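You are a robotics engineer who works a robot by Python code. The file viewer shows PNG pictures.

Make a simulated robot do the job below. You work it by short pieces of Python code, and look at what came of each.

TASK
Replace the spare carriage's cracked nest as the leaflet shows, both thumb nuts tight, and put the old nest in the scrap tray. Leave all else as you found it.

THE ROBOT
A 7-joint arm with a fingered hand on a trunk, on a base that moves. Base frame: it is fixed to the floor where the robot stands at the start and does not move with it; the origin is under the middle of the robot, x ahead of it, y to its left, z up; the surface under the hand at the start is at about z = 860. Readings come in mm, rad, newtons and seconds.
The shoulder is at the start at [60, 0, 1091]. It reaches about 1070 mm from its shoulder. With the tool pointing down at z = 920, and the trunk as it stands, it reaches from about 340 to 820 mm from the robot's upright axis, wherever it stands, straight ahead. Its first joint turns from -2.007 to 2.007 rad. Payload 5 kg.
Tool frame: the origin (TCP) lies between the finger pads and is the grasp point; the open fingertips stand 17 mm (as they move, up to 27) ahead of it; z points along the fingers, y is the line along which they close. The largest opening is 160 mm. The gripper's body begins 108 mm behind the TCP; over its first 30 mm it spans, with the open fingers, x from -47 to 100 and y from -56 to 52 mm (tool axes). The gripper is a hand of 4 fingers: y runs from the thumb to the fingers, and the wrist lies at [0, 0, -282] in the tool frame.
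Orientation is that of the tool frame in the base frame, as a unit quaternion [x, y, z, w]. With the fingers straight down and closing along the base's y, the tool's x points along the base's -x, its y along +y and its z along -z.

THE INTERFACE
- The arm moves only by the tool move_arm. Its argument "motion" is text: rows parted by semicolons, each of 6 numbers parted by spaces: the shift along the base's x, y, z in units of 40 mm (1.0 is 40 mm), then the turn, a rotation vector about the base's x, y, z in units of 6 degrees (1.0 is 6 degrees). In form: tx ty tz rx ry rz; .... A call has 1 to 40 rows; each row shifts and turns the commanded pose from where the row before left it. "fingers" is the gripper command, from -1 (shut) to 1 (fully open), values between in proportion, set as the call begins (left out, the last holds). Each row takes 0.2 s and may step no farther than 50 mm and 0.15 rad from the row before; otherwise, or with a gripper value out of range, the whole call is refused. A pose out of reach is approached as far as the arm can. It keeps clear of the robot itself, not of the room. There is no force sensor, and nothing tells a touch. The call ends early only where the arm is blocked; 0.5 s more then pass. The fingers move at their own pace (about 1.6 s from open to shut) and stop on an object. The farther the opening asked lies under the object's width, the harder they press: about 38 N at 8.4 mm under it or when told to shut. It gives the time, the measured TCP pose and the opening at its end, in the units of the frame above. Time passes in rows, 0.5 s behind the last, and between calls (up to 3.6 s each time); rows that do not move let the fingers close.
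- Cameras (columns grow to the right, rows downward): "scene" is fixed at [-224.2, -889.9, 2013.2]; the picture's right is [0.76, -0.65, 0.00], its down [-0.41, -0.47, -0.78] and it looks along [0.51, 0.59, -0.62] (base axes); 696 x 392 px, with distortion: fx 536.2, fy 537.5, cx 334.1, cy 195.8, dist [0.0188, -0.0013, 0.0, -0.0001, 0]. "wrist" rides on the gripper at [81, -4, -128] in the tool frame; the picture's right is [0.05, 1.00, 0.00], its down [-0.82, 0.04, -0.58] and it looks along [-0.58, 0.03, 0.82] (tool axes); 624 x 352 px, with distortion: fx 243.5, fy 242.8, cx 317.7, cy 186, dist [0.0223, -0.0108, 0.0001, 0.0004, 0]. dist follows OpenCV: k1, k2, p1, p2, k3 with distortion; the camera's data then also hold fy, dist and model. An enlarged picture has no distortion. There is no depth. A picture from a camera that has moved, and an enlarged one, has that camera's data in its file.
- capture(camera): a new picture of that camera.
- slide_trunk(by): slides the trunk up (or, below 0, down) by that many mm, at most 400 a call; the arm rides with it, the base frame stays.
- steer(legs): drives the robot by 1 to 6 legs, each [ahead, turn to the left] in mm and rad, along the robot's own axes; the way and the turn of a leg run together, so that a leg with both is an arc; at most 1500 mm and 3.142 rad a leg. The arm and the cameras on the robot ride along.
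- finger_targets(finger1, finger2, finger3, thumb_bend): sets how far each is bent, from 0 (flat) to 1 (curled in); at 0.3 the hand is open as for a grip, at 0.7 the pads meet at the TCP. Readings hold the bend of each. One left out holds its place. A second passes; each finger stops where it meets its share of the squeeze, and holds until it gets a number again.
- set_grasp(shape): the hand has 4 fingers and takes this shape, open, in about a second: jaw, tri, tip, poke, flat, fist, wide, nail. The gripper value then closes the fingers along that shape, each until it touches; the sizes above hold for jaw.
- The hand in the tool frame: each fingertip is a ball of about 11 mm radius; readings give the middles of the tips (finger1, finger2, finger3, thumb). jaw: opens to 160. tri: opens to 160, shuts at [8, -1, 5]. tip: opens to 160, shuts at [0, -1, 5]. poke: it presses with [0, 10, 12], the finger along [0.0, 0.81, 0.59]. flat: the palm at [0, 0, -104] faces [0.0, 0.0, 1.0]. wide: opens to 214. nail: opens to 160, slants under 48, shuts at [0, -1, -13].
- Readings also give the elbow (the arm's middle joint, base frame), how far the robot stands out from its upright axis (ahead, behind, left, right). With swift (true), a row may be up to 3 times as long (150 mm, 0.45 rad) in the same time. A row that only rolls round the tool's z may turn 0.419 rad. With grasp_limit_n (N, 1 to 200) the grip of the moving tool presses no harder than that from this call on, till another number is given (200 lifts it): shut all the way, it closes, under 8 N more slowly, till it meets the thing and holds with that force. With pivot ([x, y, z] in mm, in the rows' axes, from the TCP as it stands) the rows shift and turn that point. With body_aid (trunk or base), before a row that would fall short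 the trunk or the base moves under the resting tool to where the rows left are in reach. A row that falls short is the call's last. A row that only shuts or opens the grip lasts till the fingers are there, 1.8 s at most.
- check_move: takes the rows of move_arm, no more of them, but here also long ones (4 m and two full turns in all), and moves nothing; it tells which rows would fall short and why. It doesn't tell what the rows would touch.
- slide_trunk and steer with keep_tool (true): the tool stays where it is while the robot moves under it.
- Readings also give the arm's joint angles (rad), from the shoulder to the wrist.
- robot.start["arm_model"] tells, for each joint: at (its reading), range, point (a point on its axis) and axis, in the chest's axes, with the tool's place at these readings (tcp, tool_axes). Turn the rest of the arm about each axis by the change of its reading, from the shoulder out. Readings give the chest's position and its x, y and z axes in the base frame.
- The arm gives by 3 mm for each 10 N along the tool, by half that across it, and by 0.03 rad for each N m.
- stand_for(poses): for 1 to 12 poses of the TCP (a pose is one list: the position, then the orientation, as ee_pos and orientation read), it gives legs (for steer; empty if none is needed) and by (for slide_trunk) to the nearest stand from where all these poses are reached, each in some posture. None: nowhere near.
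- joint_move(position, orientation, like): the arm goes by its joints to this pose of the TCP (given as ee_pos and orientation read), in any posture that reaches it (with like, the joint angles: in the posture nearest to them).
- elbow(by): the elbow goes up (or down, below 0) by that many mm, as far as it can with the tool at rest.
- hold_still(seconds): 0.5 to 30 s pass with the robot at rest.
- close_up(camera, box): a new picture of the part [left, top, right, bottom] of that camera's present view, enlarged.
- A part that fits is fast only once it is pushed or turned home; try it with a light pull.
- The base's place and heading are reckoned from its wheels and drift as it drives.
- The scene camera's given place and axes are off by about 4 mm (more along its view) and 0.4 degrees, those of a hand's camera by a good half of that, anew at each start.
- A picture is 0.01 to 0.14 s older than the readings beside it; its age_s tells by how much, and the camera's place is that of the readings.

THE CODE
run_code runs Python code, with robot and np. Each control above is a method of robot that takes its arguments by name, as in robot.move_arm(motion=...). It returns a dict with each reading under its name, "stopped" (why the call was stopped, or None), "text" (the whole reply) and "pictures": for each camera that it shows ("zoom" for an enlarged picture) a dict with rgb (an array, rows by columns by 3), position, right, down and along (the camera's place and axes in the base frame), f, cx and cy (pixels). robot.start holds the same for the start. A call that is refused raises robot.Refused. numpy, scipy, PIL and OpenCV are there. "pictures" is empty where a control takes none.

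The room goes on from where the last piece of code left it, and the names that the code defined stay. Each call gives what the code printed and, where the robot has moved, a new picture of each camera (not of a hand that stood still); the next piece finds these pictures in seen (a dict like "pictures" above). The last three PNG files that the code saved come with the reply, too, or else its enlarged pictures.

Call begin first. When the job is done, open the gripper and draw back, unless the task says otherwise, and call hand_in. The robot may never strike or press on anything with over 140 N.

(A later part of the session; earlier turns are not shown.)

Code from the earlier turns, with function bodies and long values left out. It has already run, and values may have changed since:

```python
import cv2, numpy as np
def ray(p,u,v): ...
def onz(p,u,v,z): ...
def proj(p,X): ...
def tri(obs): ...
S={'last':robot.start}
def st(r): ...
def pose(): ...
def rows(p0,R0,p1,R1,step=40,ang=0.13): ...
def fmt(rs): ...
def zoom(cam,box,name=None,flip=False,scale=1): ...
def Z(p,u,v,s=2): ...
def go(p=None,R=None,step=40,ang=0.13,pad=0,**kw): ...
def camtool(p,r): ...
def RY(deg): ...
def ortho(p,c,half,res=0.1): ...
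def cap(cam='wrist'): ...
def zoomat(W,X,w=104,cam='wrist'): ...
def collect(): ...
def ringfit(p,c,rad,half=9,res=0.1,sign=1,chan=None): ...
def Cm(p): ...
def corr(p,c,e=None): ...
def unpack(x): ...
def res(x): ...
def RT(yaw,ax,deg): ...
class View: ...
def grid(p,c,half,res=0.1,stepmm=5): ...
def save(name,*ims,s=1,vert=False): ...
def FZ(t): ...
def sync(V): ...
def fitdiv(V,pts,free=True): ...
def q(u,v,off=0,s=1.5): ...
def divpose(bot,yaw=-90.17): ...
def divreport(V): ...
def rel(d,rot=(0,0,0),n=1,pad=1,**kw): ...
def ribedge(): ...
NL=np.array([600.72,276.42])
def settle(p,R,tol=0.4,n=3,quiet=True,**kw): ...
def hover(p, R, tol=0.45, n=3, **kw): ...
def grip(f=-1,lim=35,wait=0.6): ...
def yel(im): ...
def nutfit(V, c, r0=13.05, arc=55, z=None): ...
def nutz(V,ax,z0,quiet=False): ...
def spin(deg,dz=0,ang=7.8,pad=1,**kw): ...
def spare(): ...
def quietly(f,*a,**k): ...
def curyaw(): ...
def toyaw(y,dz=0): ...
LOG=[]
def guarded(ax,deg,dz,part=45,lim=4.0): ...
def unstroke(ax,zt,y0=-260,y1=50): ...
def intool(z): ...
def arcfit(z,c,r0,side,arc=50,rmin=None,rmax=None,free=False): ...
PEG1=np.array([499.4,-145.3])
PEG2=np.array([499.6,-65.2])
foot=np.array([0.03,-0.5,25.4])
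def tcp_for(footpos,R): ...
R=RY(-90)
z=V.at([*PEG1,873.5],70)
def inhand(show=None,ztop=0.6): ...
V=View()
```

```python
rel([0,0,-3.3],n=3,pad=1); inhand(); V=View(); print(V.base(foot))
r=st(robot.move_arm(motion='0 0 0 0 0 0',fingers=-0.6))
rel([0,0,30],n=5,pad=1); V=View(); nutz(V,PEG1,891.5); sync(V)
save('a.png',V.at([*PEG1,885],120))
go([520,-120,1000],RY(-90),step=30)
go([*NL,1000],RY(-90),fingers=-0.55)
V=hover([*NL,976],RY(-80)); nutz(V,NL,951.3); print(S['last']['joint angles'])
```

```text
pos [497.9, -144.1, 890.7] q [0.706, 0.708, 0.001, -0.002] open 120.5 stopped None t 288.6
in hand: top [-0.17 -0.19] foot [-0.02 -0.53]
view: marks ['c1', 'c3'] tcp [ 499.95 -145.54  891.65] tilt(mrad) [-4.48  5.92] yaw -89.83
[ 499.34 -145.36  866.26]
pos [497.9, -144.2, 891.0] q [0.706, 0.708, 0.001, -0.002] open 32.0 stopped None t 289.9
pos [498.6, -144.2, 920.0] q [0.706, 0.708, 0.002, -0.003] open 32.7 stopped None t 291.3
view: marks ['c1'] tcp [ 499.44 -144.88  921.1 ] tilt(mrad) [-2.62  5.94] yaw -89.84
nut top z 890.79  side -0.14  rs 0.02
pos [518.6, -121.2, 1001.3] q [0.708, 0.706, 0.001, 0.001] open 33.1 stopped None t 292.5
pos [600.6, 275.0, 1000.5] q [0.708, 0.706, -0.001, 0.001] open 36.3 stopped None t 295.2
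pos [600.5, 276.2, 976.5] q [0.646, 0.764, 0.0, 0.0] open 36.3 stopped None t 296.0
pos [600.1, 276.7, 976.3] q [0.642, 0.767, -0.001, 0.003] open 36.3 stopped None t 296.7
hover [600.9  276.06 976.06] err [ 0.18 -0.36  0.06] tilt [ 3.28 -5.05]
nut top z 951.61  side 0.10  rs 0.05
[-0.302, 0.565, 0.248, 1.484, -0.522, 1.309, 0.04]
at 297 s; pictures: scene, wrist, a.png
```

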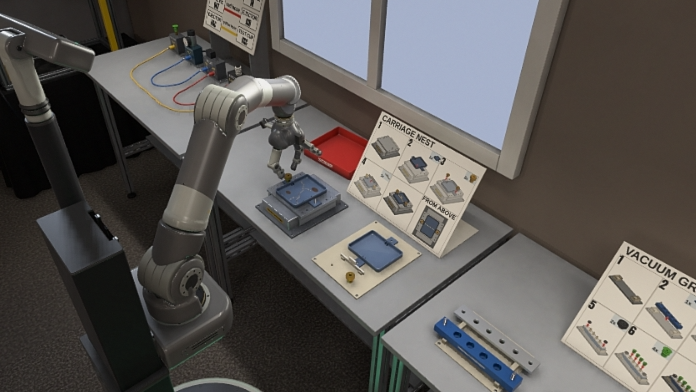

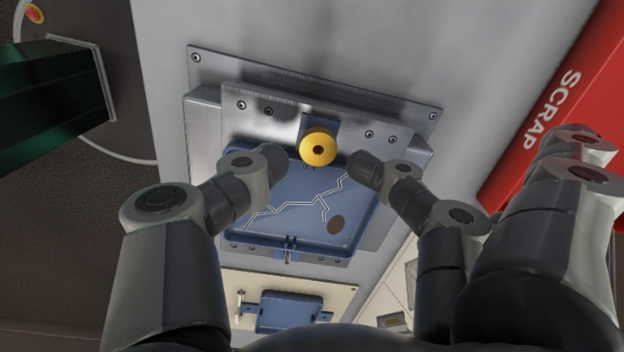

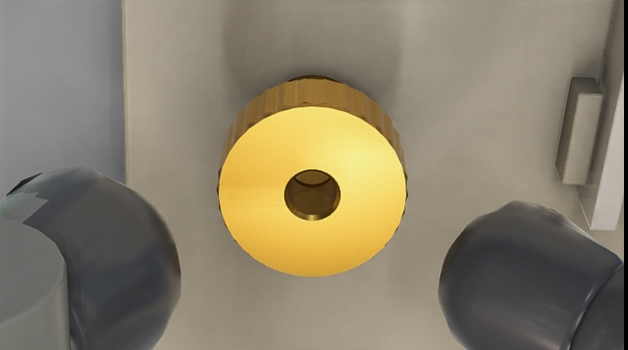

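```python
V=hover([*NL,976],RY(-104))
go([*NL,953.3],step=6,pad=1)
V=View()
grip(lim=35); spare()
V=View(); z0=V.box([250,110,390,220])
guarded(NL,22,0,part=11)
V=View(); z1=V.box([250,110,390,220]); nutz(V,NL,951.5)
S['last']=robot.move_arm(motion='0 0 0 0 0 0',fingers=-0.57)
rel([0,0,13],n=3,pad=1)
save('a.png',z0,z1,s=1.5)
print(robot.check_move(motion='0 0 0 0 0 -27')['text'])
```

```text
pos [600.1, 276.2, 975.9] q [0.788, 0.616, 0.001, 0.004] open 36.3 stopped None t 298.0
pos [600.0, 276.6, 975.6] q [0.787, 0.616, 0.001, -0.001] open 36.3 stopped None t 298.7
hover [600.62 276.65 976.41] err [-0.1   0.23  0.41] tilt [-0.15  2.33]
pos [598.9, 277.3, 953.2] q [0.787, 0.616, 0.0, 0.0] open 36.3 stopped None t 300.2
view: marks ['L3', 'L4'] tcp [600.33 276.79 953.  ] tilt(mrad) [-0.24  0.61] yaw -103.84
pos [598.9, 277.7, 951.8] q [0.787, 0.616, 0.001, 0.0] open 22.3 stopped None t 302.3
  tips [[30.5, 98.3, 3.0], [0.5, 19.9, 5.3], [-29.9, 104.6, 1.0], [0.0, -22.2, 2.9]]
view: marks ['L1', 'L2', 'L3', 'L4'] tcp [600.6  276.7  951.67] tilt(mrad) [1.82 1.36] yaw -103.86
   -93:(-1.7,1.3,952.0|19.9,-22.2) -82:(-1.7,1.3,952.1|19.9,-22.2)
view: marks ['L1', 'L2', 'L3', 'L4'] tcp [600.52 276.7  952.02] tilt(mrad) [5.47 1.86] yaw -82.06
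nut top z 951.30  side -0.05  rs 0.03
pos [599.1, 278.7, 965.3] q [0.657, 0.754, 0.003, 0.002] open 35.7 stopped None t 308.0
every row is in reach
fingertips at the last pose, as now bent (base frame): [[500.0, 196.0, 981.0], [575.0, 265.0, 960.0], [474.0, 249.0, 981.0], [626.0, 290.0, 962.0]]
at 308 s; pictures: scene, wrist, a.png
```

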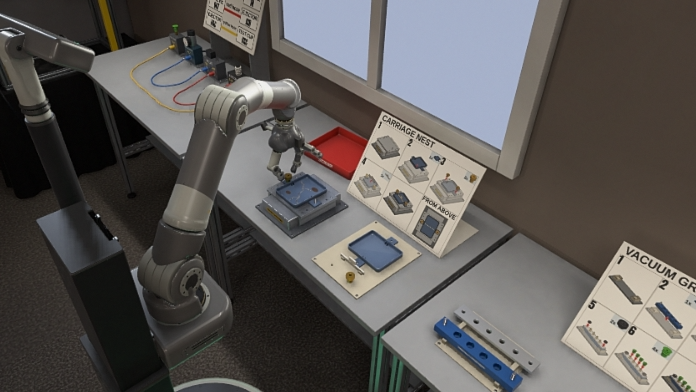

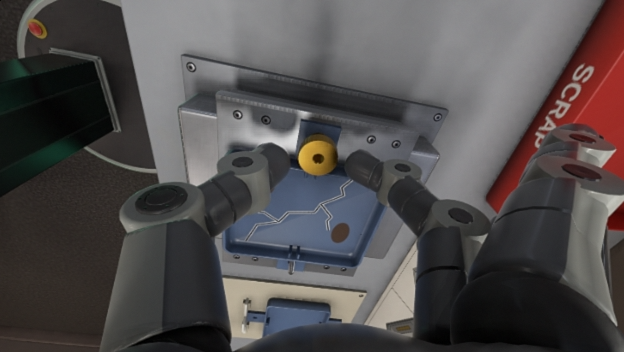

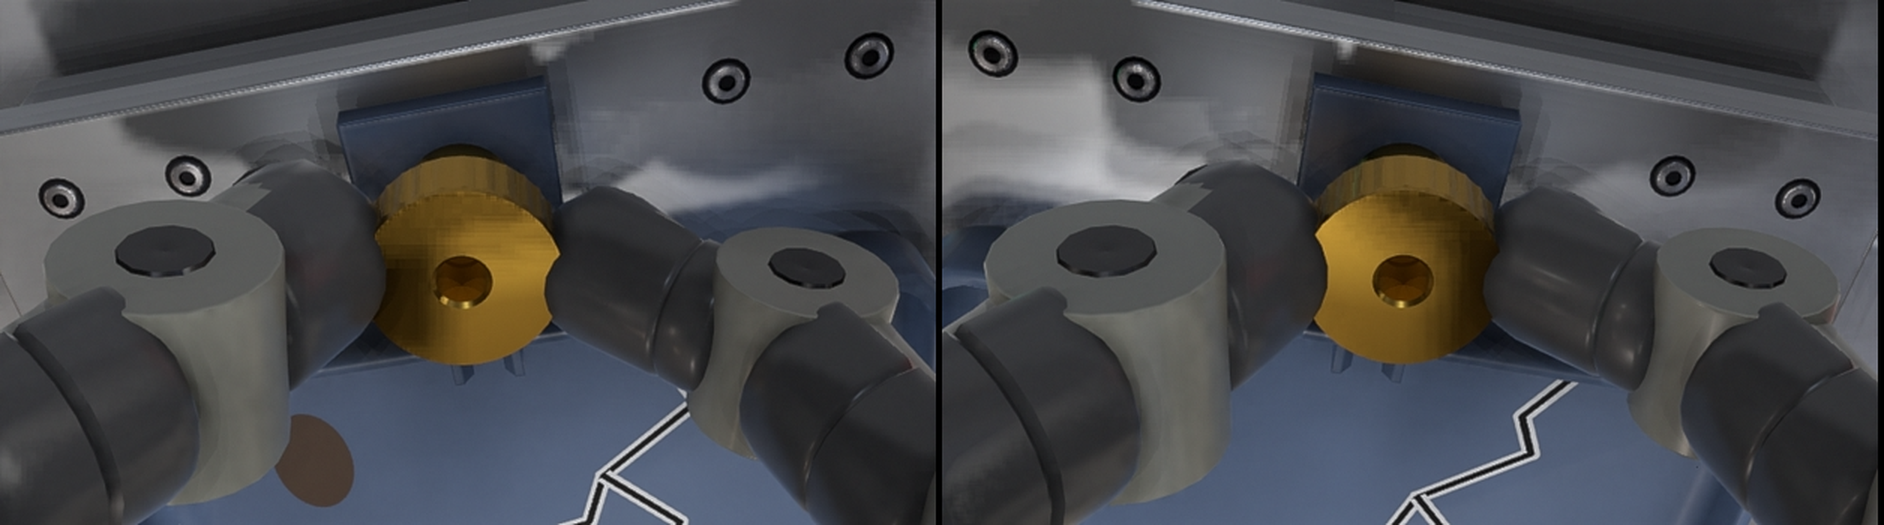

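```python
def unstroke(ax,zt,y0=-240,y1=70,part=31):
    zg=max(957.8,zt+2.5)
    quietly(toyaw,y0)
    V=quietly(hover,[*ax,zg+8],RY(y0),tol=0.55,n=2)
    za,_=nutz(V,ax,zt,True)
    quietly(rel,[0,0,zg-V.p[2]],n=2,pad=1)
    for k in range(2):
        V=View(quiet=True)
        if -0.3<V.p[2]-zg<0.5: break
        quietly(rel,[0,0,zg-V.p[2]],n=1,pad=1)
    r=quietly(grip,lim=15); op=r['opening']; spare()
    V=View(quiet=True); p0=V.p.copy()
    r=guarded(ax,y1-y0,(y1-y0)/360,part=part)
    V=View(quiet=True); zb,_=nutz(V,ax,za+0.9,True); p1=V.p.copy()
    quietly(rel,[0,0,2.0],n=2,pad=1)
    V=View(quiet=True); zc,_=nutz(V,ax,zb,True)
    print('top %.2f -> %.2f, pulled %.2f | open %.1f | tcp'%(za,zb,zc,op),p0,p1,V.p)
    free=zc-zb>0.9
    quietly(rel,[0,0,-2.0 if not free else -1.6],n=2,pad=1)
    S['last']=robot.move_arm(motion='0 0 0 0 0 0',fingers=-0.55)
    quietly(rel,[0,0,8],n=2,pad=0)
    return zb,free,V
zt=951.4
zt,free,V=unstroke(NL,zt)
print(LOG[-1]['joint angles'],LOG[-10]['joint angles'])
save('b.png',zoom('scene',[265,160,325,205]),s=2)
```

```text
-209:(-1.4,0.2,959.0|20.2,-23.1) -178:(-1.5,0.2,959.2|20.2,-23.1) -147:(-1.5,0.3,959.2|20.2,-22.1) -116:(-1.5,0.3,959.4|20.2,-22.1) -85:(-1.2,0.5,958.9|20.2,-22.1) -54:(-1.4,0.6,959.0|20.2,-22.1) -23:(-1.5,0.5,958.9|21.0,-22.1) 8:(-1.2,0.5,959.2|20.3,-22.1) 39:(-1.2,0.4,959.1|20.3,-22.1) 70:(-1.0,0.4,959.1|20.3,-22.1)
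top 951.48 -> 952.27, pulled 952.14 | open 22.6 | tcp [600.62 275.89 957.55] [600.67 275.88 959.03] [600.36 276.03 959.4 ]
[0.024, 0.686, 0.738, 1.504, -0.864, 1.342, -2.363] [-0.625, 0.579, -0.216, 1.504, -0.213, 1.257, 2.112]
at 334 s; pictures: scene, wrist, b.png
```

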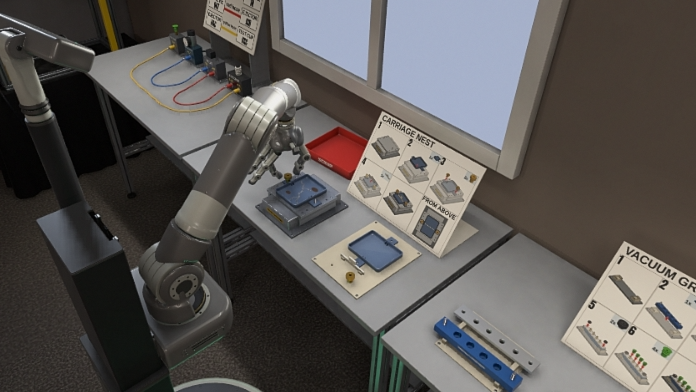

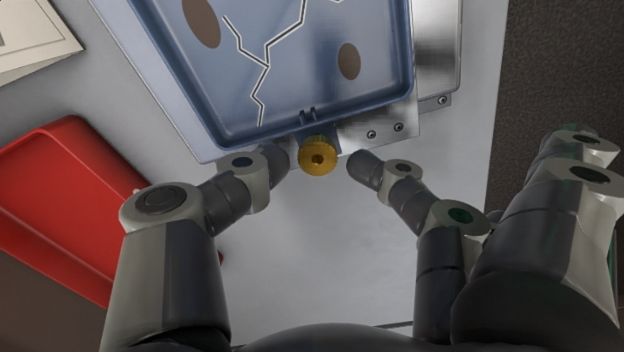

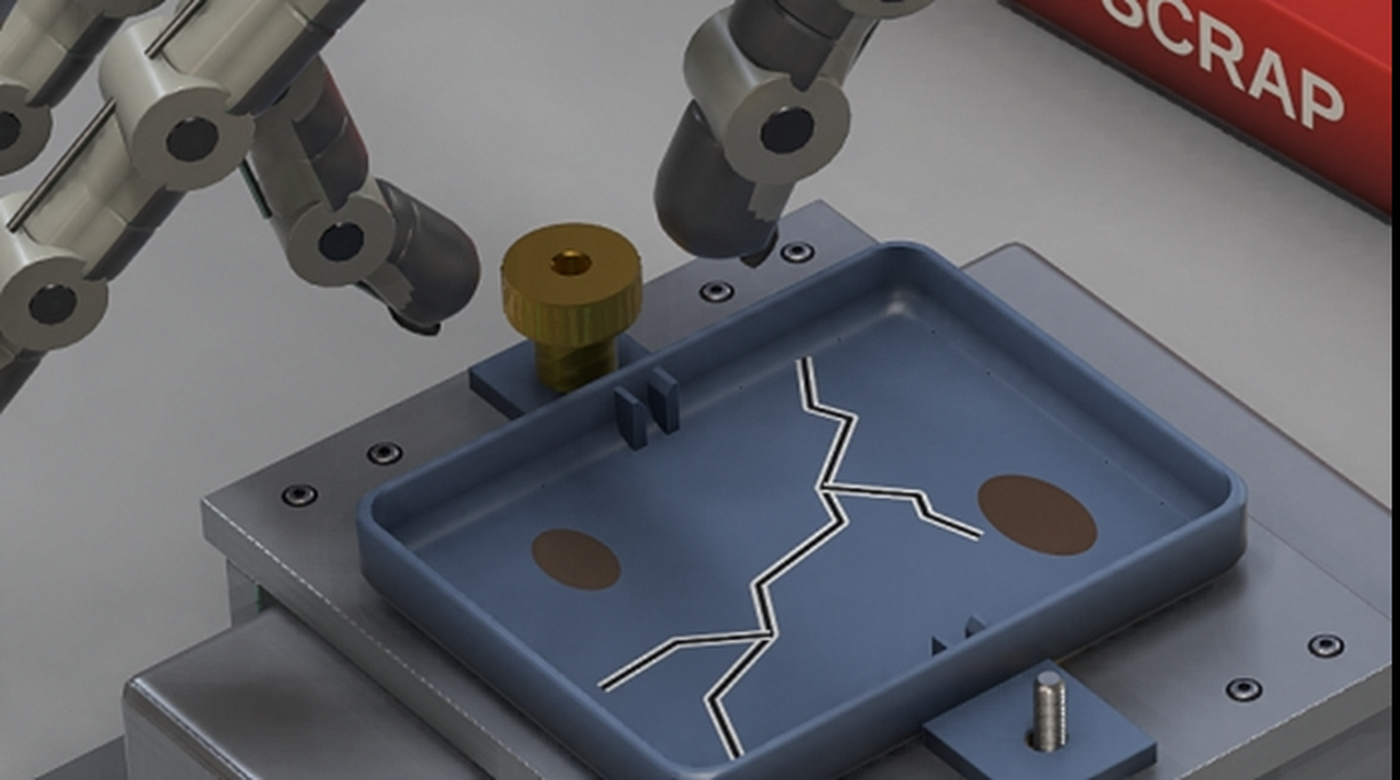

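```python
for i in range(5):
    zt,free,V=unstroke(NL,zt)
    if free: break
print(free)
save('b.png',zoom('scene',[265,160,325,205]),s=2)
```

```text
-209:(-0.5,1.0,957.6|20.2,-22.4) -178:(-0.5,0.8,957.6|20.2,-22.9) -147:(-0.4,0.9,957.6|20.2,-22.9) -116:(-0.4,0.8,957.8|20.2,-22.9) -85:(-0.3,0.8,957.8|20.2,-22.9) -54:(-0.4,1.1,957.9|20.2,-22.9) -23:(-0.5,1.0,958.0|20.2,-22.9) 8:(-0.6,1.0,957.9|20.2,-22.9) 39:(-0.5,1.1,957.9|20.2,-22.9) 70:(-0.6,1.0,957.9|20.2,-22.9)
top 952.09 -> 952.82, pulled 953.35 | open 21.4 | tcp [600.75 276.71 956.57] [600.42 276.53 957.64] [600.69 276.15 958.97]
   -209:(-1.1,1.2,956.8|20.4,-23.0) -178:(-1.1,1.1,956.6|20.4,-22.0) -147:(-1.2,0.8,956.7|20.4,-22.0) -116:(-0.9,0.2,957.2|20.4,-22.0) -85:(-0.9,-0.4,956.9|20.4,-22.0) -54:(-2.4,-0.1,957.4|22.4,-21.5) -23:(-1.4,-0.3,957.5|22.4,-21.5) 8:(0.2,-0.6,957.6|22.4,-21.5) 39:(-3.5,-4.5,957.4|22.4,-23.0)
Traceback (most recent call last):
  File "code50", line 3, in <module>
    zt,free,V=unstroke(NL,zt)
              ~~~~~~~~^^^^^^^
  File "code49", line 14, in unstroke
    r=guarded(ax,y1-y0,(y1-y0)/360,part=part)
  File "code41", line 9, in guarded
    if np.linalg.norm(e)>lim: print('  ',' '.join(tr)); raise RuntimeError('off axis')
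                                                        ^^^^^^^^^^^^^^^^^^^^^^^^^^^^^^
RuntimeError: off axis
at 391 s; pictures: scene, wrist, 1392_zoom.png, 1393_zoom.png, 1394_zoom.png
```

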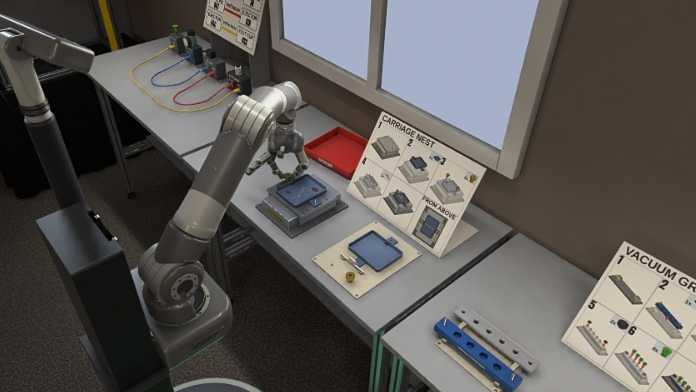

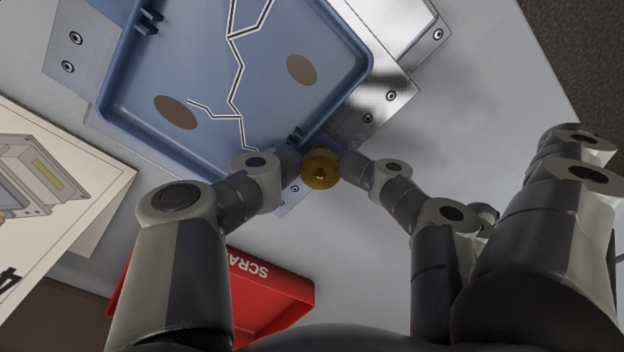

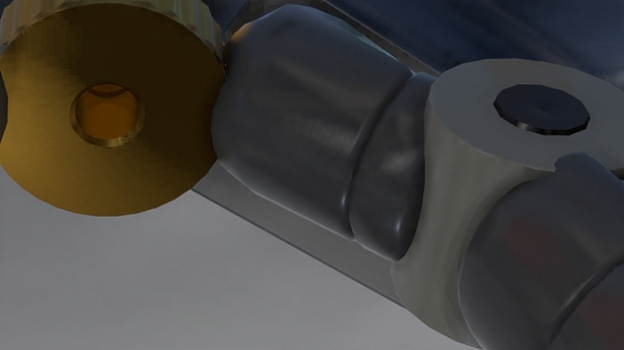

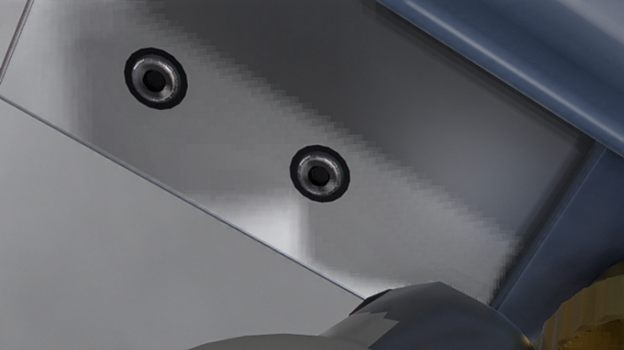

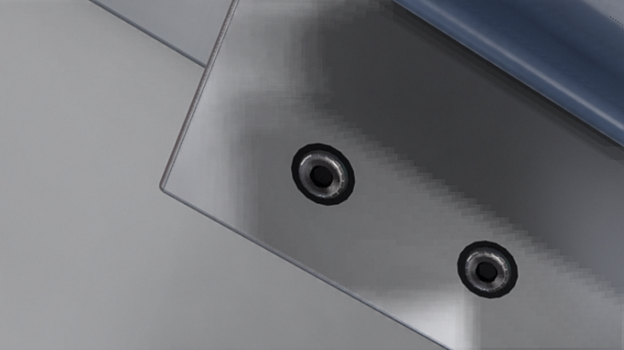

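```python
V=View(); nutz(V,NL,954)
for r in LOG[-9:]: print(r['ee_pos'],r['orientation'],r['joint angles'],r['fingertips'][1],r['fingertips'][3])
save('a.png',V.box([250,110,390,220]),s=2)
save('b.png',zoom('scene',[265,160,325,205]),s=2)
```

```text
view: marks ['R3', 'R4', 'L1', 'L2', 'L3'] tcp [597.75 271.88 957.32] tilt(mrad) [-6.92 -4.7 ] yaw 38.55
nut top z 953.73  side 0.03  rs 0.02
[599.6, 277.6, 956.8] [0.968, -0.25, 0.0, 0.002] [-0.592, 0.579, -0.164, 1.499, -0.251, 1.264, 2.131] [0.2, 20.4, 5.9] [0.1, -23.0, 3.8]
[599.6, 277.5, 956.6] [1.0, 0.019, 0.0, 0.005] [-0.518, 0.574, -0.058, 1.501, -0.323, 1.258, 1.641] [0.0, 20.4, 6.0] [-0.4, -22.0, 3.5]
[599.5, 277.2, 956.7] [0.959, 0.285, 0.004, 0.001] [-0.44, 0.571, 0.052, 1.51, -0.382, 1.244, 1.15] [0.0, 20.4, 6.0] [-0.4, -22.0, 3.5]
[599.8, 276.6, 957.2] [0.847, 0.531, 0.001, 0.001] [-0.363, 0.576, 0.157, 1.506, -0.447, 1.253, 0.648] [0.0, 20.4, 6.0] [-0.4, -22.0, 3.5]
[599.8, 276.0, 956.9] [0.674, 0.739, 0.002, 0.0] [-0.265, 0.588, 0.293, 1.508, -0.532, 1.26, 0.159] [0.0, 20.4, 6.0] [-0.4, -22.0, 3.5]
[598.3, 276.3, 957.4] [0.453, 0.892, 0.003, -0.002] [-0.195, 0.6, 0.394, 1.506, -0.595, 1.272, -0.342] [0.8, 22.4, 5.9] [-0.1, -21.5, 3.1]
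[599.3, 276.1, 957.5] [0.196, 0.981, -0.002, -0.001] [-0.138, 0.621, 0.487, 1.501, -0.672, 1.297, -0.85] [0.8, 22.4, 5.9] [-0.1, -21.5, 3.1]
[600.9, 275.8, 957.6] [-0.073, 0.997, 0.0, -0.001] [-0.073, 0.642, 0.579, 1.501, -0.738, 1.309, -1.356] [0.8, 22.4, 5.9] [0.2, -21.5, 4.2]
[597.2, 271.9, 957.4] [-0.331, 0.944, 0.0, -0.003] [-0.017, 0.663, 0.663, 1.506, -0.806, 1.335, -1.852] [0.8, 22.4, 5.9] [-0.3, -23.0, 4.2]
at 391 s; pictures: a.png, b.png
```

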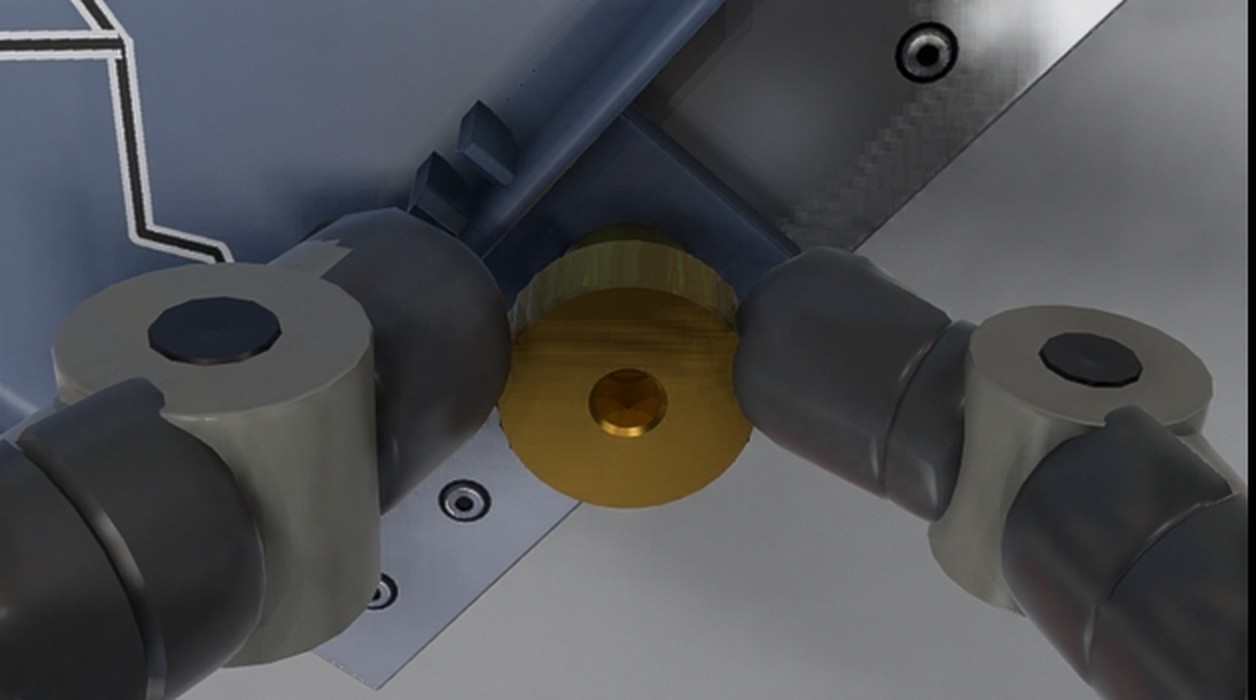

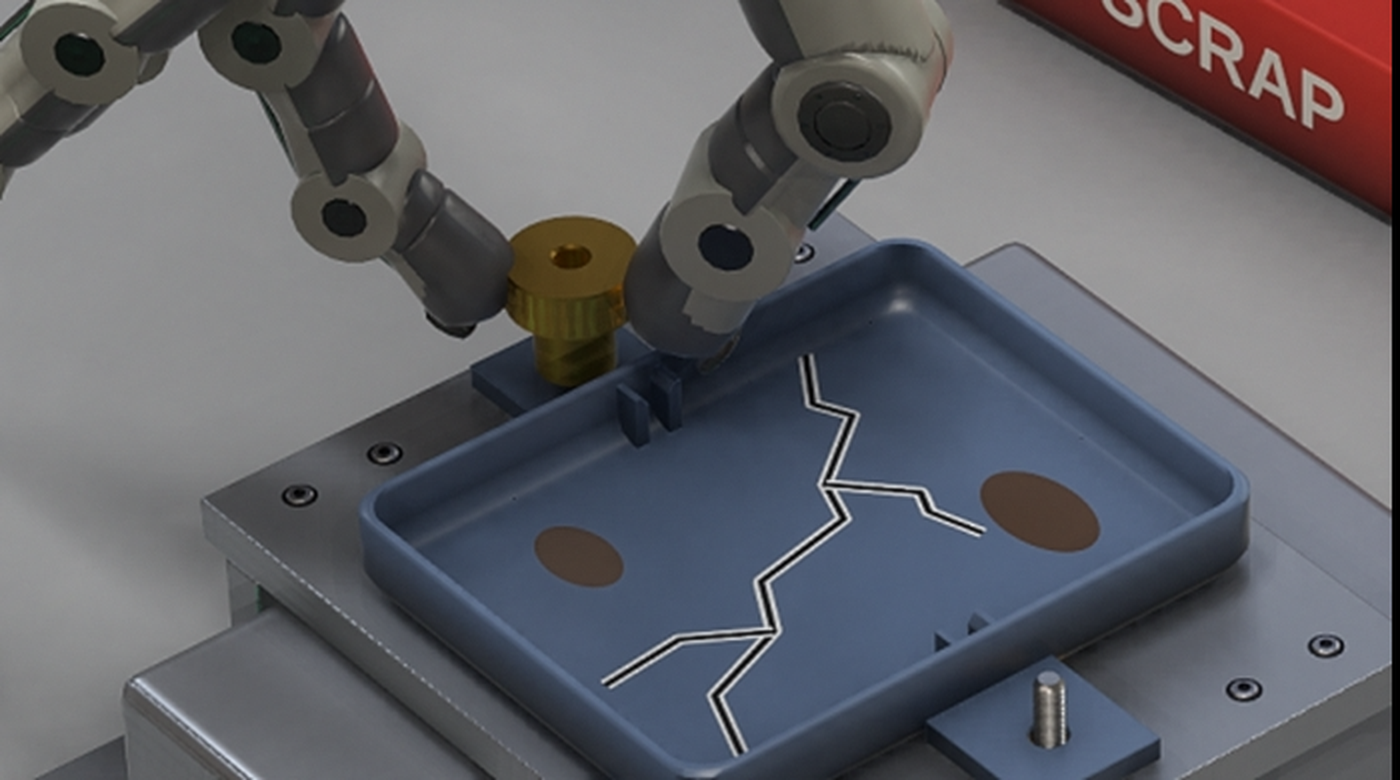

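```python
r=spin(-25,1.5)
S['last']=robot.move_arm(motion='0 0 0 0 0 0',fingers=-0.55)
rel([0,0,8],n=2,pad=1)
V=View(); zt,_=nutz(V,NL,953.7)
def unstroke(ax,zt,y0=-240,y1=70,part=20):
    zg=max(959.6,zt+2.5)
    quietly(toyaw,y0)
    V=quietly(hover,[*ax,zg+8],RY(y0),tol=0.55,n=2)
    za,_=nutz(V,ax,zt,True)
    quietly(rel,[0,0,zg-V.p[2]],n=2,pad=1)
    for k in range(2):
        V=View(quiet=True)
        if -0.3<V.p[2]-zg<0.5: break
        quietly(rel,[0,0,zg-V.p[2]],n=1,pad=1)
    r=quietly(grip,lim=15); op=r['opening']; spare()
    V=View(quiet=True); p0=V.p.copy()
    r=guarded(ax,y1-y0,(y1-y0)/360,part=part,lim=3.5)
    V=View(quiet=True); zb,_=nutz(V,ax,za+0.9,True); p1=V.p.copy()
    quietly(rel,[0,0,2.0],n=2,pad=1)
    V=View(quiet=True); zc,_=nutz(V,ax,zb,True)
    print('top %.2f -> %.2f, pulled %.2f | open %.1f | tcp'%(za,zb,zc,op),p0,p1,V.p)
    free=zc-zb>0.9
    quietly(rel,[0,0,-2.0 if not free else -1.6],n=2,pad=1)
    S['last']=robot.move_arm(motion='0 0 0 0 0 0',fingers=-0.55)
    quietly(rel,[0,0,8],n=2,pad=0)
    return zb,free,V
for i in range(3):
    zt,free,V=unstroke(NL,zt)
    if free: break
print(free)
save('b.png',zoom('scene',[265,160,325,205]),s=2)
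```

```text
pos [596.0, 275.0, 957.1] q [-0.125, 0.992, 0.003, -0.003] open 134.7 stopped None t 392.4
pos [599.8, 276.2, 966.4] q [-0.123, 0.992, 0.003, -0.001] open 35.9 stopped None t 395.4
view: marks ['R3', 'R4', 'L1', 'L2', 'L3', 'L4'] tcp [600.4  275.92 966.46] tilt(mrad) [-2.85  5.73] yaw 14.20
nut top z 953.77  side -0.00  rs 0.00
   -221:(-2.1,0.9,959.7|19.5,-22.5) -201:(-1.9,0.8,959.8|19.5,-22.5) -182:(-1.6,0.3,959.0|19.5,-22.5) -162:(-1.3,0.2,959.0|19.5,-22.5) -143:(-1.1,0.2,959.0|19.5,-22.5) -124:(-0.7,-0.1,959.7|19.5,-22.5) -104:(-0.6,0.1,959.8|19.5,-22.5) -85:(-0.5,-0.0,959.8|19.5,-22.5) -66:(-0.6,0.2,959.8|19.5,-22.5) -46:(-0.7,0.2,960.0|19.5,-22.5) -27:(-0.1,0.6,960.0|19.5,-22.5) -7:(-0.2,0.6,960.0|19.5,-22.5) 12:(-0.1,0.8,960.3|19.5,-22.5) 31:(-0.5,0.7,960.3|19.5,-22.5) 51:(-0.6,0.7,960.4|19.5,-22.5) 70:(-0.6,0.7,960.2|19.5,-22.5)
top 953.33 -> 954.74, pulled 954.69 | open 20.2 | tcp [599.91 276.23 959.6 ] [600.25 276.47 960.1 ] [600.29 276.62 960.72]
   -221:(-0.6,1.0,959.6|19.8,-23.1) -201:(-0.6,1.0,959.5|19.8,-23.1) -182:(-0.6,0.8,959.7|19.8,-23.1) -162:(-0.6,0.8,959.7|19.8,-23.1) -143:(-0.6,0.7,959.8|19.8,-23.1) -124:(-0.5,0.7,959.8|19.8,-23.1) -104:(-0.4,0.7,959.9|19.8,-23.1) -85:(-0.4,0.7,959.9|19.8,-23.1) -66:(-0.3,0.7,960.0|19.8,-23.1) -46:(-0.2,0.8,960.1|19.8,-23.1) -27:(-0.2,0.9,959.9|19.8,-23.1) -7:(-0.2,0.9,960.1|19.8,-23.1) 12:(-0.1,1.0,960.2|19.8,-23.1) 31:(-0.5,0.8,960.3|19.8,-23.1) 51:(-0.3,1.1,960.2|19.8,-23.1) 70:(0.1,0.3,960.0|19.8,-23.1)
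top 954.85 -> 954.86, pulled 955.97 | open 19.6 | tcp [600.53 276.42 959.37] [600.38 276.01 959.98] [600.51 276.51 960.52]
True
at 460 s; pictures: scene, wrist, b.png
```

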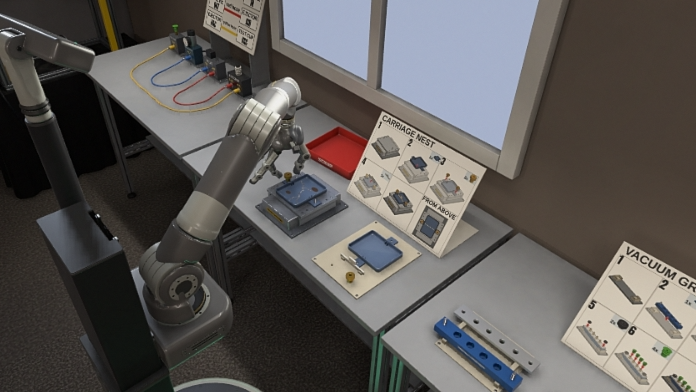

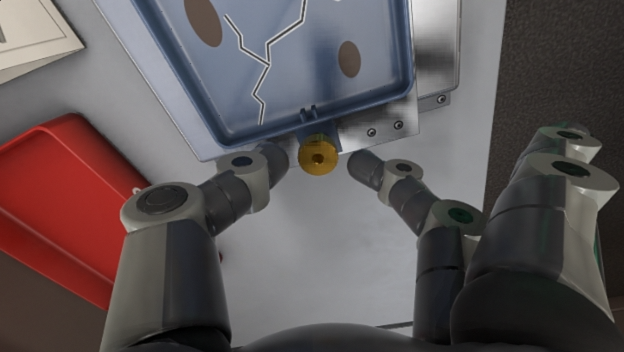

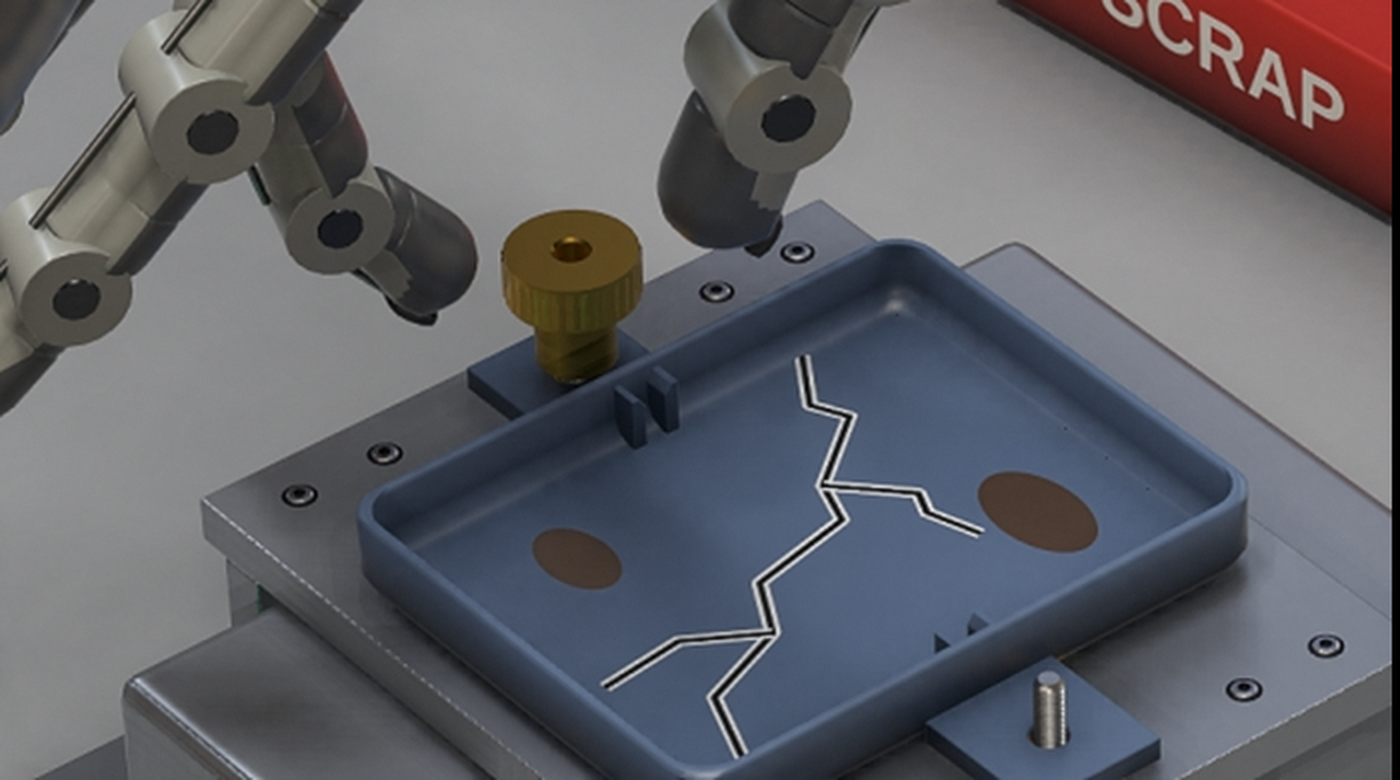

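```python
quietly(toyaw,-90)
V=quietly(hover,[*NL,966],RY(-90),tol=0.4); zt,_=nutz(V,NL,955.3)
go([*NL,955.7],step=4,pad=1)
grip(lim=15); spare()
V=View(); za,_=nutz(V,NL,955.5); ztop=za-V.p[2]; print('ztop',ztop); inhand(ztop=ztop)
rel([0,0,3],n=3,pad=1); V=View(); zb,_=nutz(V,NL,za+2)
if zb-za>1.8:
    rel([0,0,14],n=7,pad=0); rel([0,0,24],n=3,pad=1); V=View()
    t,f,i1,i2=inhand(ztop=ztop); save('a.png',i1,i2,s=1.5)
save('b.png',zoom('scene',[265,155,325,205]),s=2)
```

```text
nut top z 955.48  side 0.19  rs 0.02
pos [600.9, 276.5, 956.1] q [0.705, 0.709, 0.002, 0.001] open 34.5 stopped None t 467.7
pos [600.9, 276.5, 956.2] q [0.705, 0.709, 0.002, 0.001] open 20.6 stopped None t 469.6
  tips [[30.4, 104.1, 0.8], [-0.1, 19.5, 5.5], [-30.1, 99.0, 3.7], [-0.2, -22.4, 4.2]]
view: marks ['R3', 'R4', 'L1', 'L2', 'L3', 'L4'] tcp [601.12 276.42 955.67] tilt(mrad) [2.38 3.37] yaw -89.61
nut top z 955.85  side 0.12  rs 0.02
ztop 0.1796517633268877
in hand: top [-0.03 -0.38] foot [ 0.05 -0.68]
pos [598.8, 276.9, 958.0] q [0.705, 0.709, 0.002, 0.001] open 123.7 stopped None t 471.5
view: marks ['R1', 'R2', 'R3', 'R4', 'L1', 'L2', 'L3', 'L4'] tcp [601.29 276.68 958.06] tilt(mrad) [0.9  3.29] yaw -89.63
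nut top z 957.90  side 0.29  rs 0.02
pos [599.6, 276.0, 973.7] q [0.705, 0.709, 0.002, 0.0] open 123.7 stopped None t 473.3
pos [599.0, 276.7, 998.9] q [0.705, 0.709, 0.002, 0.0] open 123.6 stopped None t 474.2
view: marks ['R1', 'R2', 'R3', 'R4', 'L1', 'L2', 'L3', 'L4'] tcp [600.83 276.59 997.34] tilt(mrad) [1.75 4.26] yaw -89.66
in hand: top [-0.05 -0.34] foot [ 0.06 -0.6 ]
at 474 s; pictures: scene, wrist, a.png, b.png
```

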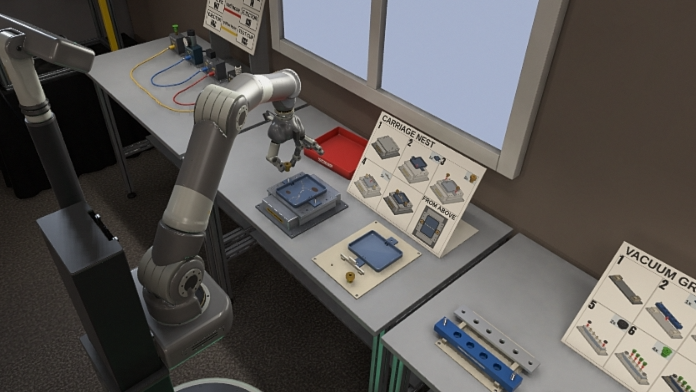

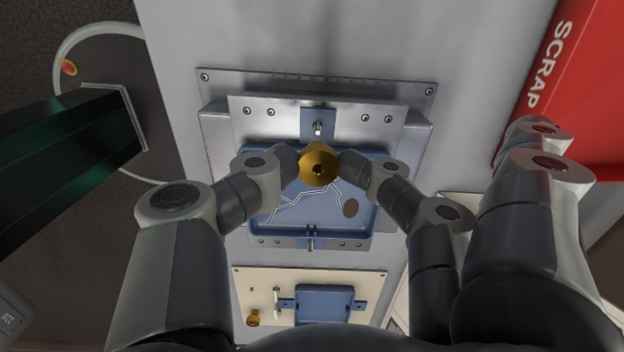

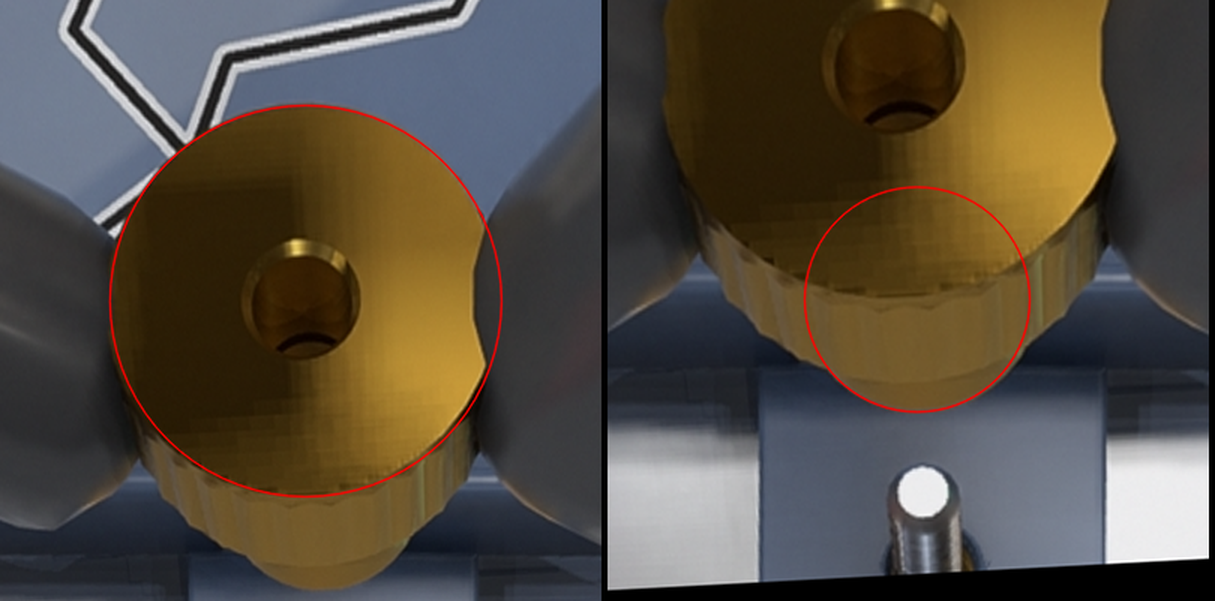

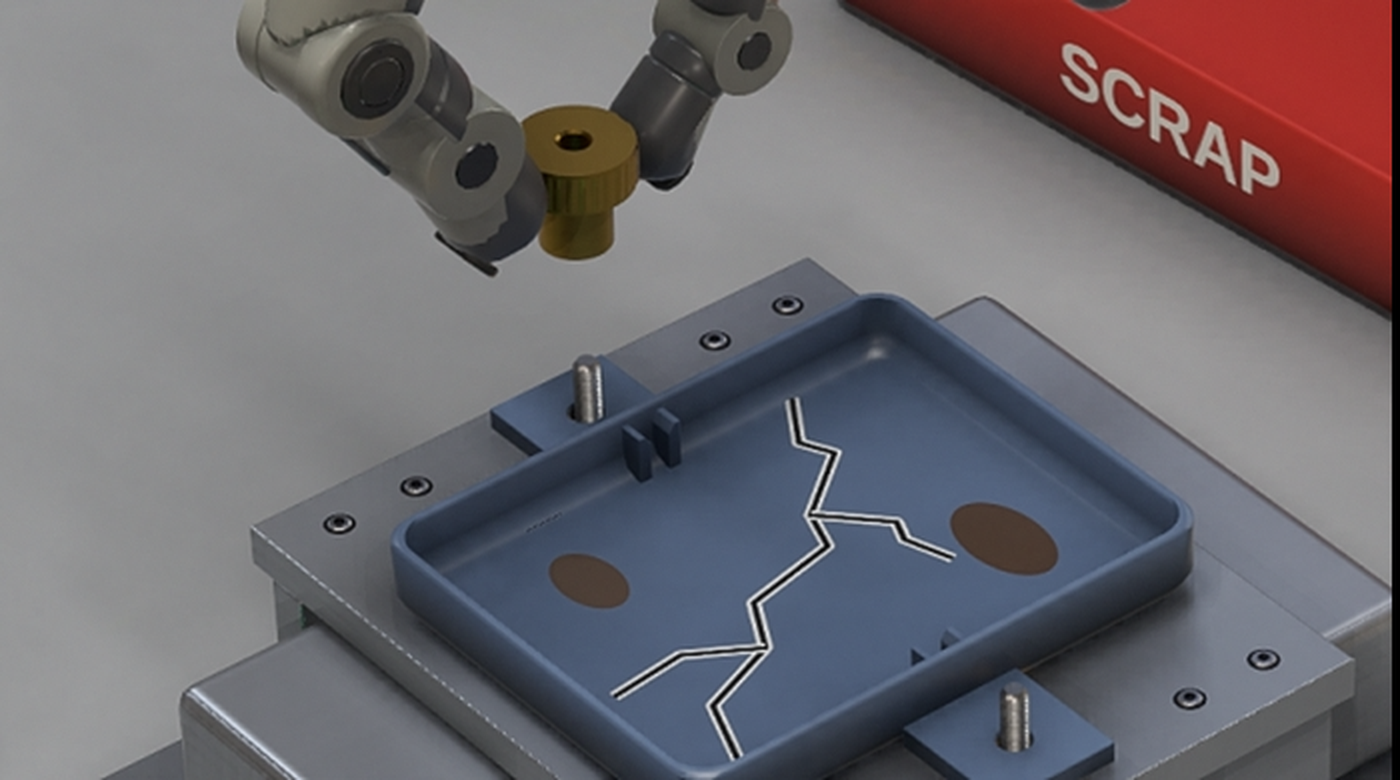

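```python
foot=np.array([-0.06,-0.6,25.8])
zs=V.at([*NL,940.4],60); print('studL',ringfit(zs,[*NL,940.4],2.0,half=6,sign=-1)[0])
sync(V); R=RY(-90)
go(tcp_for([*PEG2,970],R),R,step=30)
V=hover(tcp_for([*PEG2,895],R),R)
z=V.at([*PEG2,873.5],70)
print(V.base(foot),V.e); inhand(ztop=ztop)
save('a.png',grid(z,[*PEG2,873.5],20),s=1.5)
```

```text
studL [600.78 276.43 940.4 ]
pos [498.8, -65.6, 996.1] q [0.708, 0.707, 0.001, 0.0] open 123.4 stopped None t 477.0
pos [499.1, -64.4, 921.8] q [0.707, 0.707, -0.003, 0.002] open 123.3 stopped None t 478.0
pos [499.8, -65.3, 920.4] q [0.708, 0.707, 0.002, 0.001] open 123.3 stopped None t 478.6
hover [499.83 -65.36 920.84] err [-0.37 -0.22  0.04] tilt [ 6.18 -0.27]
[499.39 -65.43 895.04] [-0.68 -0.69 -0.37  0.    0.    0.  ]
in hand: top [ 0.13 -0.2 ] foot [ 0.3  -0.68]
at 479 s; pictures: scene, wrist, a.png
```

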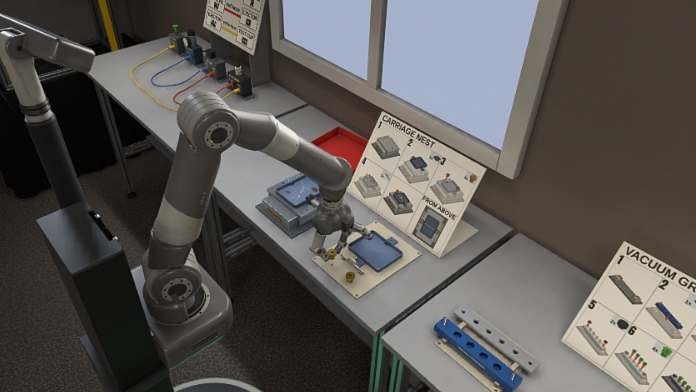

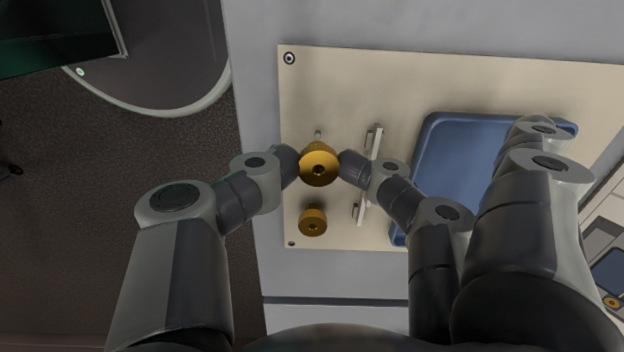

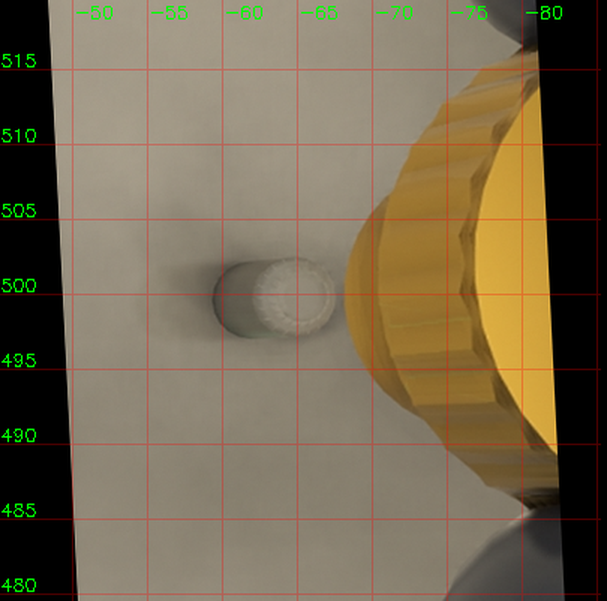

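```python
foot=np.array([-0.3,-0.68,25.8]); PEG2=np.array([499.8,-65.3])
rel([0.3,0.2,-20],n=4,pad=1); V=View(); e=np.r_[PEG2,875]-V.base(foot); print(V.base(foot),e)
if np.abs(e[:2]).max()>0.5:
    rel([e[0],e[1],0],pad=2); V=View(); print(V.base(foot))
rel([0,0,-5],n=4,pad=1); inhand(ztop=ztop); V=View(); print(V.base(foot))
save('b.png',zoom('scene',[310,235,365,275]),s=2)
```

```text
pos [500.7, -63.1, 898.4] q [0.708, 0.707, 0.002, 0.001] open 123.3 stopped None t 479.9
view: marks ['c1', 'c2'] tcp [500.89 -64.62 899.77] tilt(mrad) [ 7.03 -0.48] yaw -90.04
[500.39 -64.93 873.97] [-0.59 -0.37  1.03]
pos [497.5, -64.3, 899.9] q [0.708, 0.707, 0.002, 0.001] open 123.3 stopped None t 480.6
view: marks ['c1', 'c2'] tcp [499.5  -64.88 899.25] tilt(mrad) [ 4.93 -0.93] yaw -90.04
[498.95 -65.21 873.45]
pos [498.3, -64.2, 896.1] q [0.708, 0.707, 0.002, 0.001] open 123.3 stopped None t 481.7
in hand: top [ 0.19 -0.19] foot [ 0.49 -0.61]
view: marks ['c1', 'c2'] tcp [499.73 -64.76 895.52] tilt(mrad) [5.26 0.86] yaw -90.06
[499.18 -65.03 869.72]
at 482 s; pictures: scene, wrist, b.png
```

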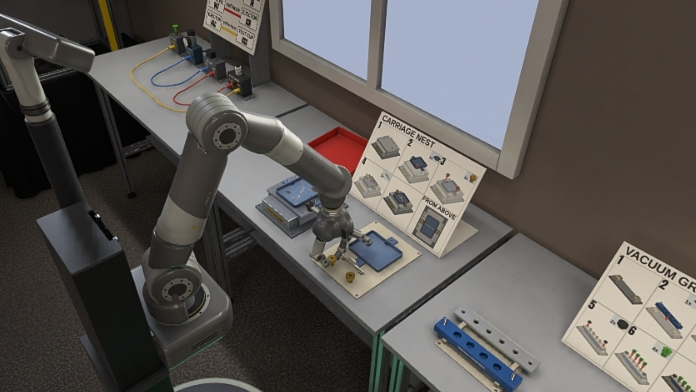

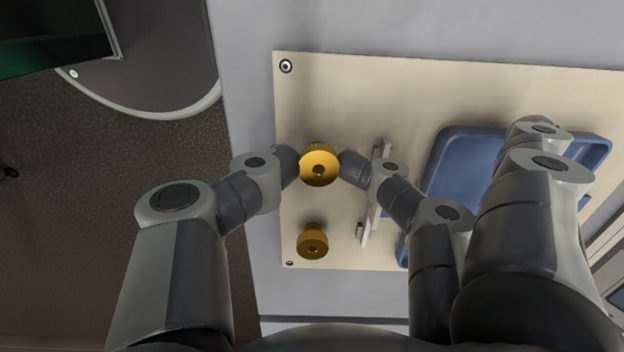

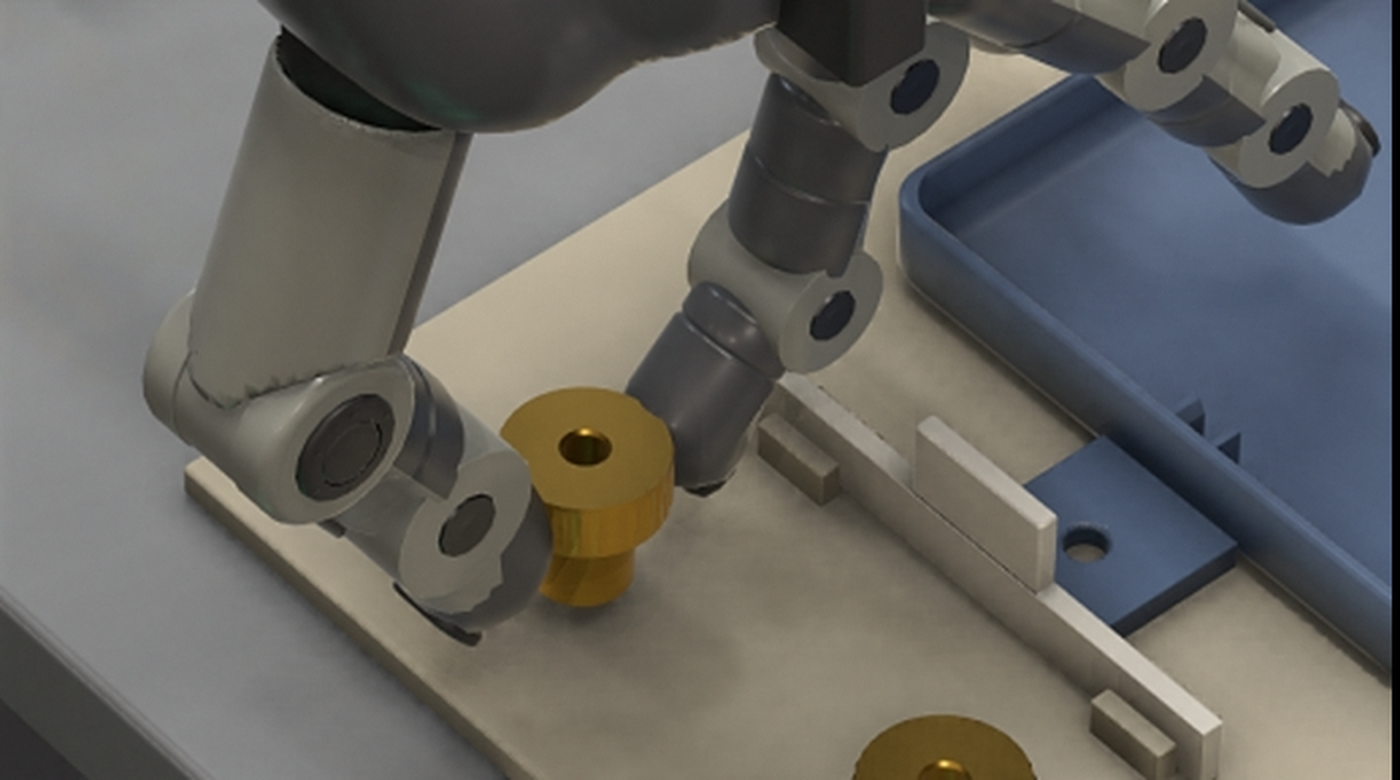

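```python
rel([0.3,0,-3.8],n=3,pad=1); V=View(); print(V.base(foot))
r=st(robot.move_arm(motion='0 0 0 0 0 0',fingers=-0.6))
rel([0,0,30],n=5,pad=1); V=View(); nutz(V,PEG2,891); sync(V)
go([560,-80,990],RY(-90),step=30)
r=st(robot.set_grasp(shape='jaw'))
go([632,-150,1000],RY(-90),pad=2)
Vn=View(); zn=Vn.at([632,-110,875],260)
save('a.png',grid(zn,[632.5,-110,869.5],(95,80),0.15,10))
```

```text
pos [498.1, -64.2, 891.2] q [0.708, 0.707, 0.002, 0.001] open 123.3 stopped None t 482.6
view: marks ['c1', 'c2'] tcp [499.95 -64.65 891.33] tilt(mrad) [ 5.11 -0.57] yaw -90.04
[499.4  -64.96 865.52]
pos [498.2, -64.2, 891.1] q [0.708, 0.707, 0.002, 0.001] open 32.8 stopped None t 484.1
pos [499.3, -64.6, 921.3] q [0.707, 0.707, 0.003, 0.003] open 32.7 stopped None t 485.5
view: marks ['c1', 'c2'] tcp [499.71 -65.05 921.04] tilt(mrad) [4.72 0.38] yaw -90.07
nut top z 890.31  side -0.62  rs 0.02
pos [561.8, -78.8, 990.0] q [0.708, 0.706, 0.002, -0.002] open 32.7 stopped None t 486.8
pos [561.6, -78.6, 989.8] q [0.708, 0.706, 0.002, -0.002] open 159.6 stopped None t 487.7
pos [630.8, -149.1, 1000.6] q [0.708, 0.706, 0.002, -0.002] open 159.6 stopped None t 489.2
view: marks ['c1', 'c3'] tcp [ 631.86 -150.13 1000.14] tilt(mrad) [-0.83  5.93] yaw -90.09
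at 489 s; pictures: scene, wrist, a.png
```

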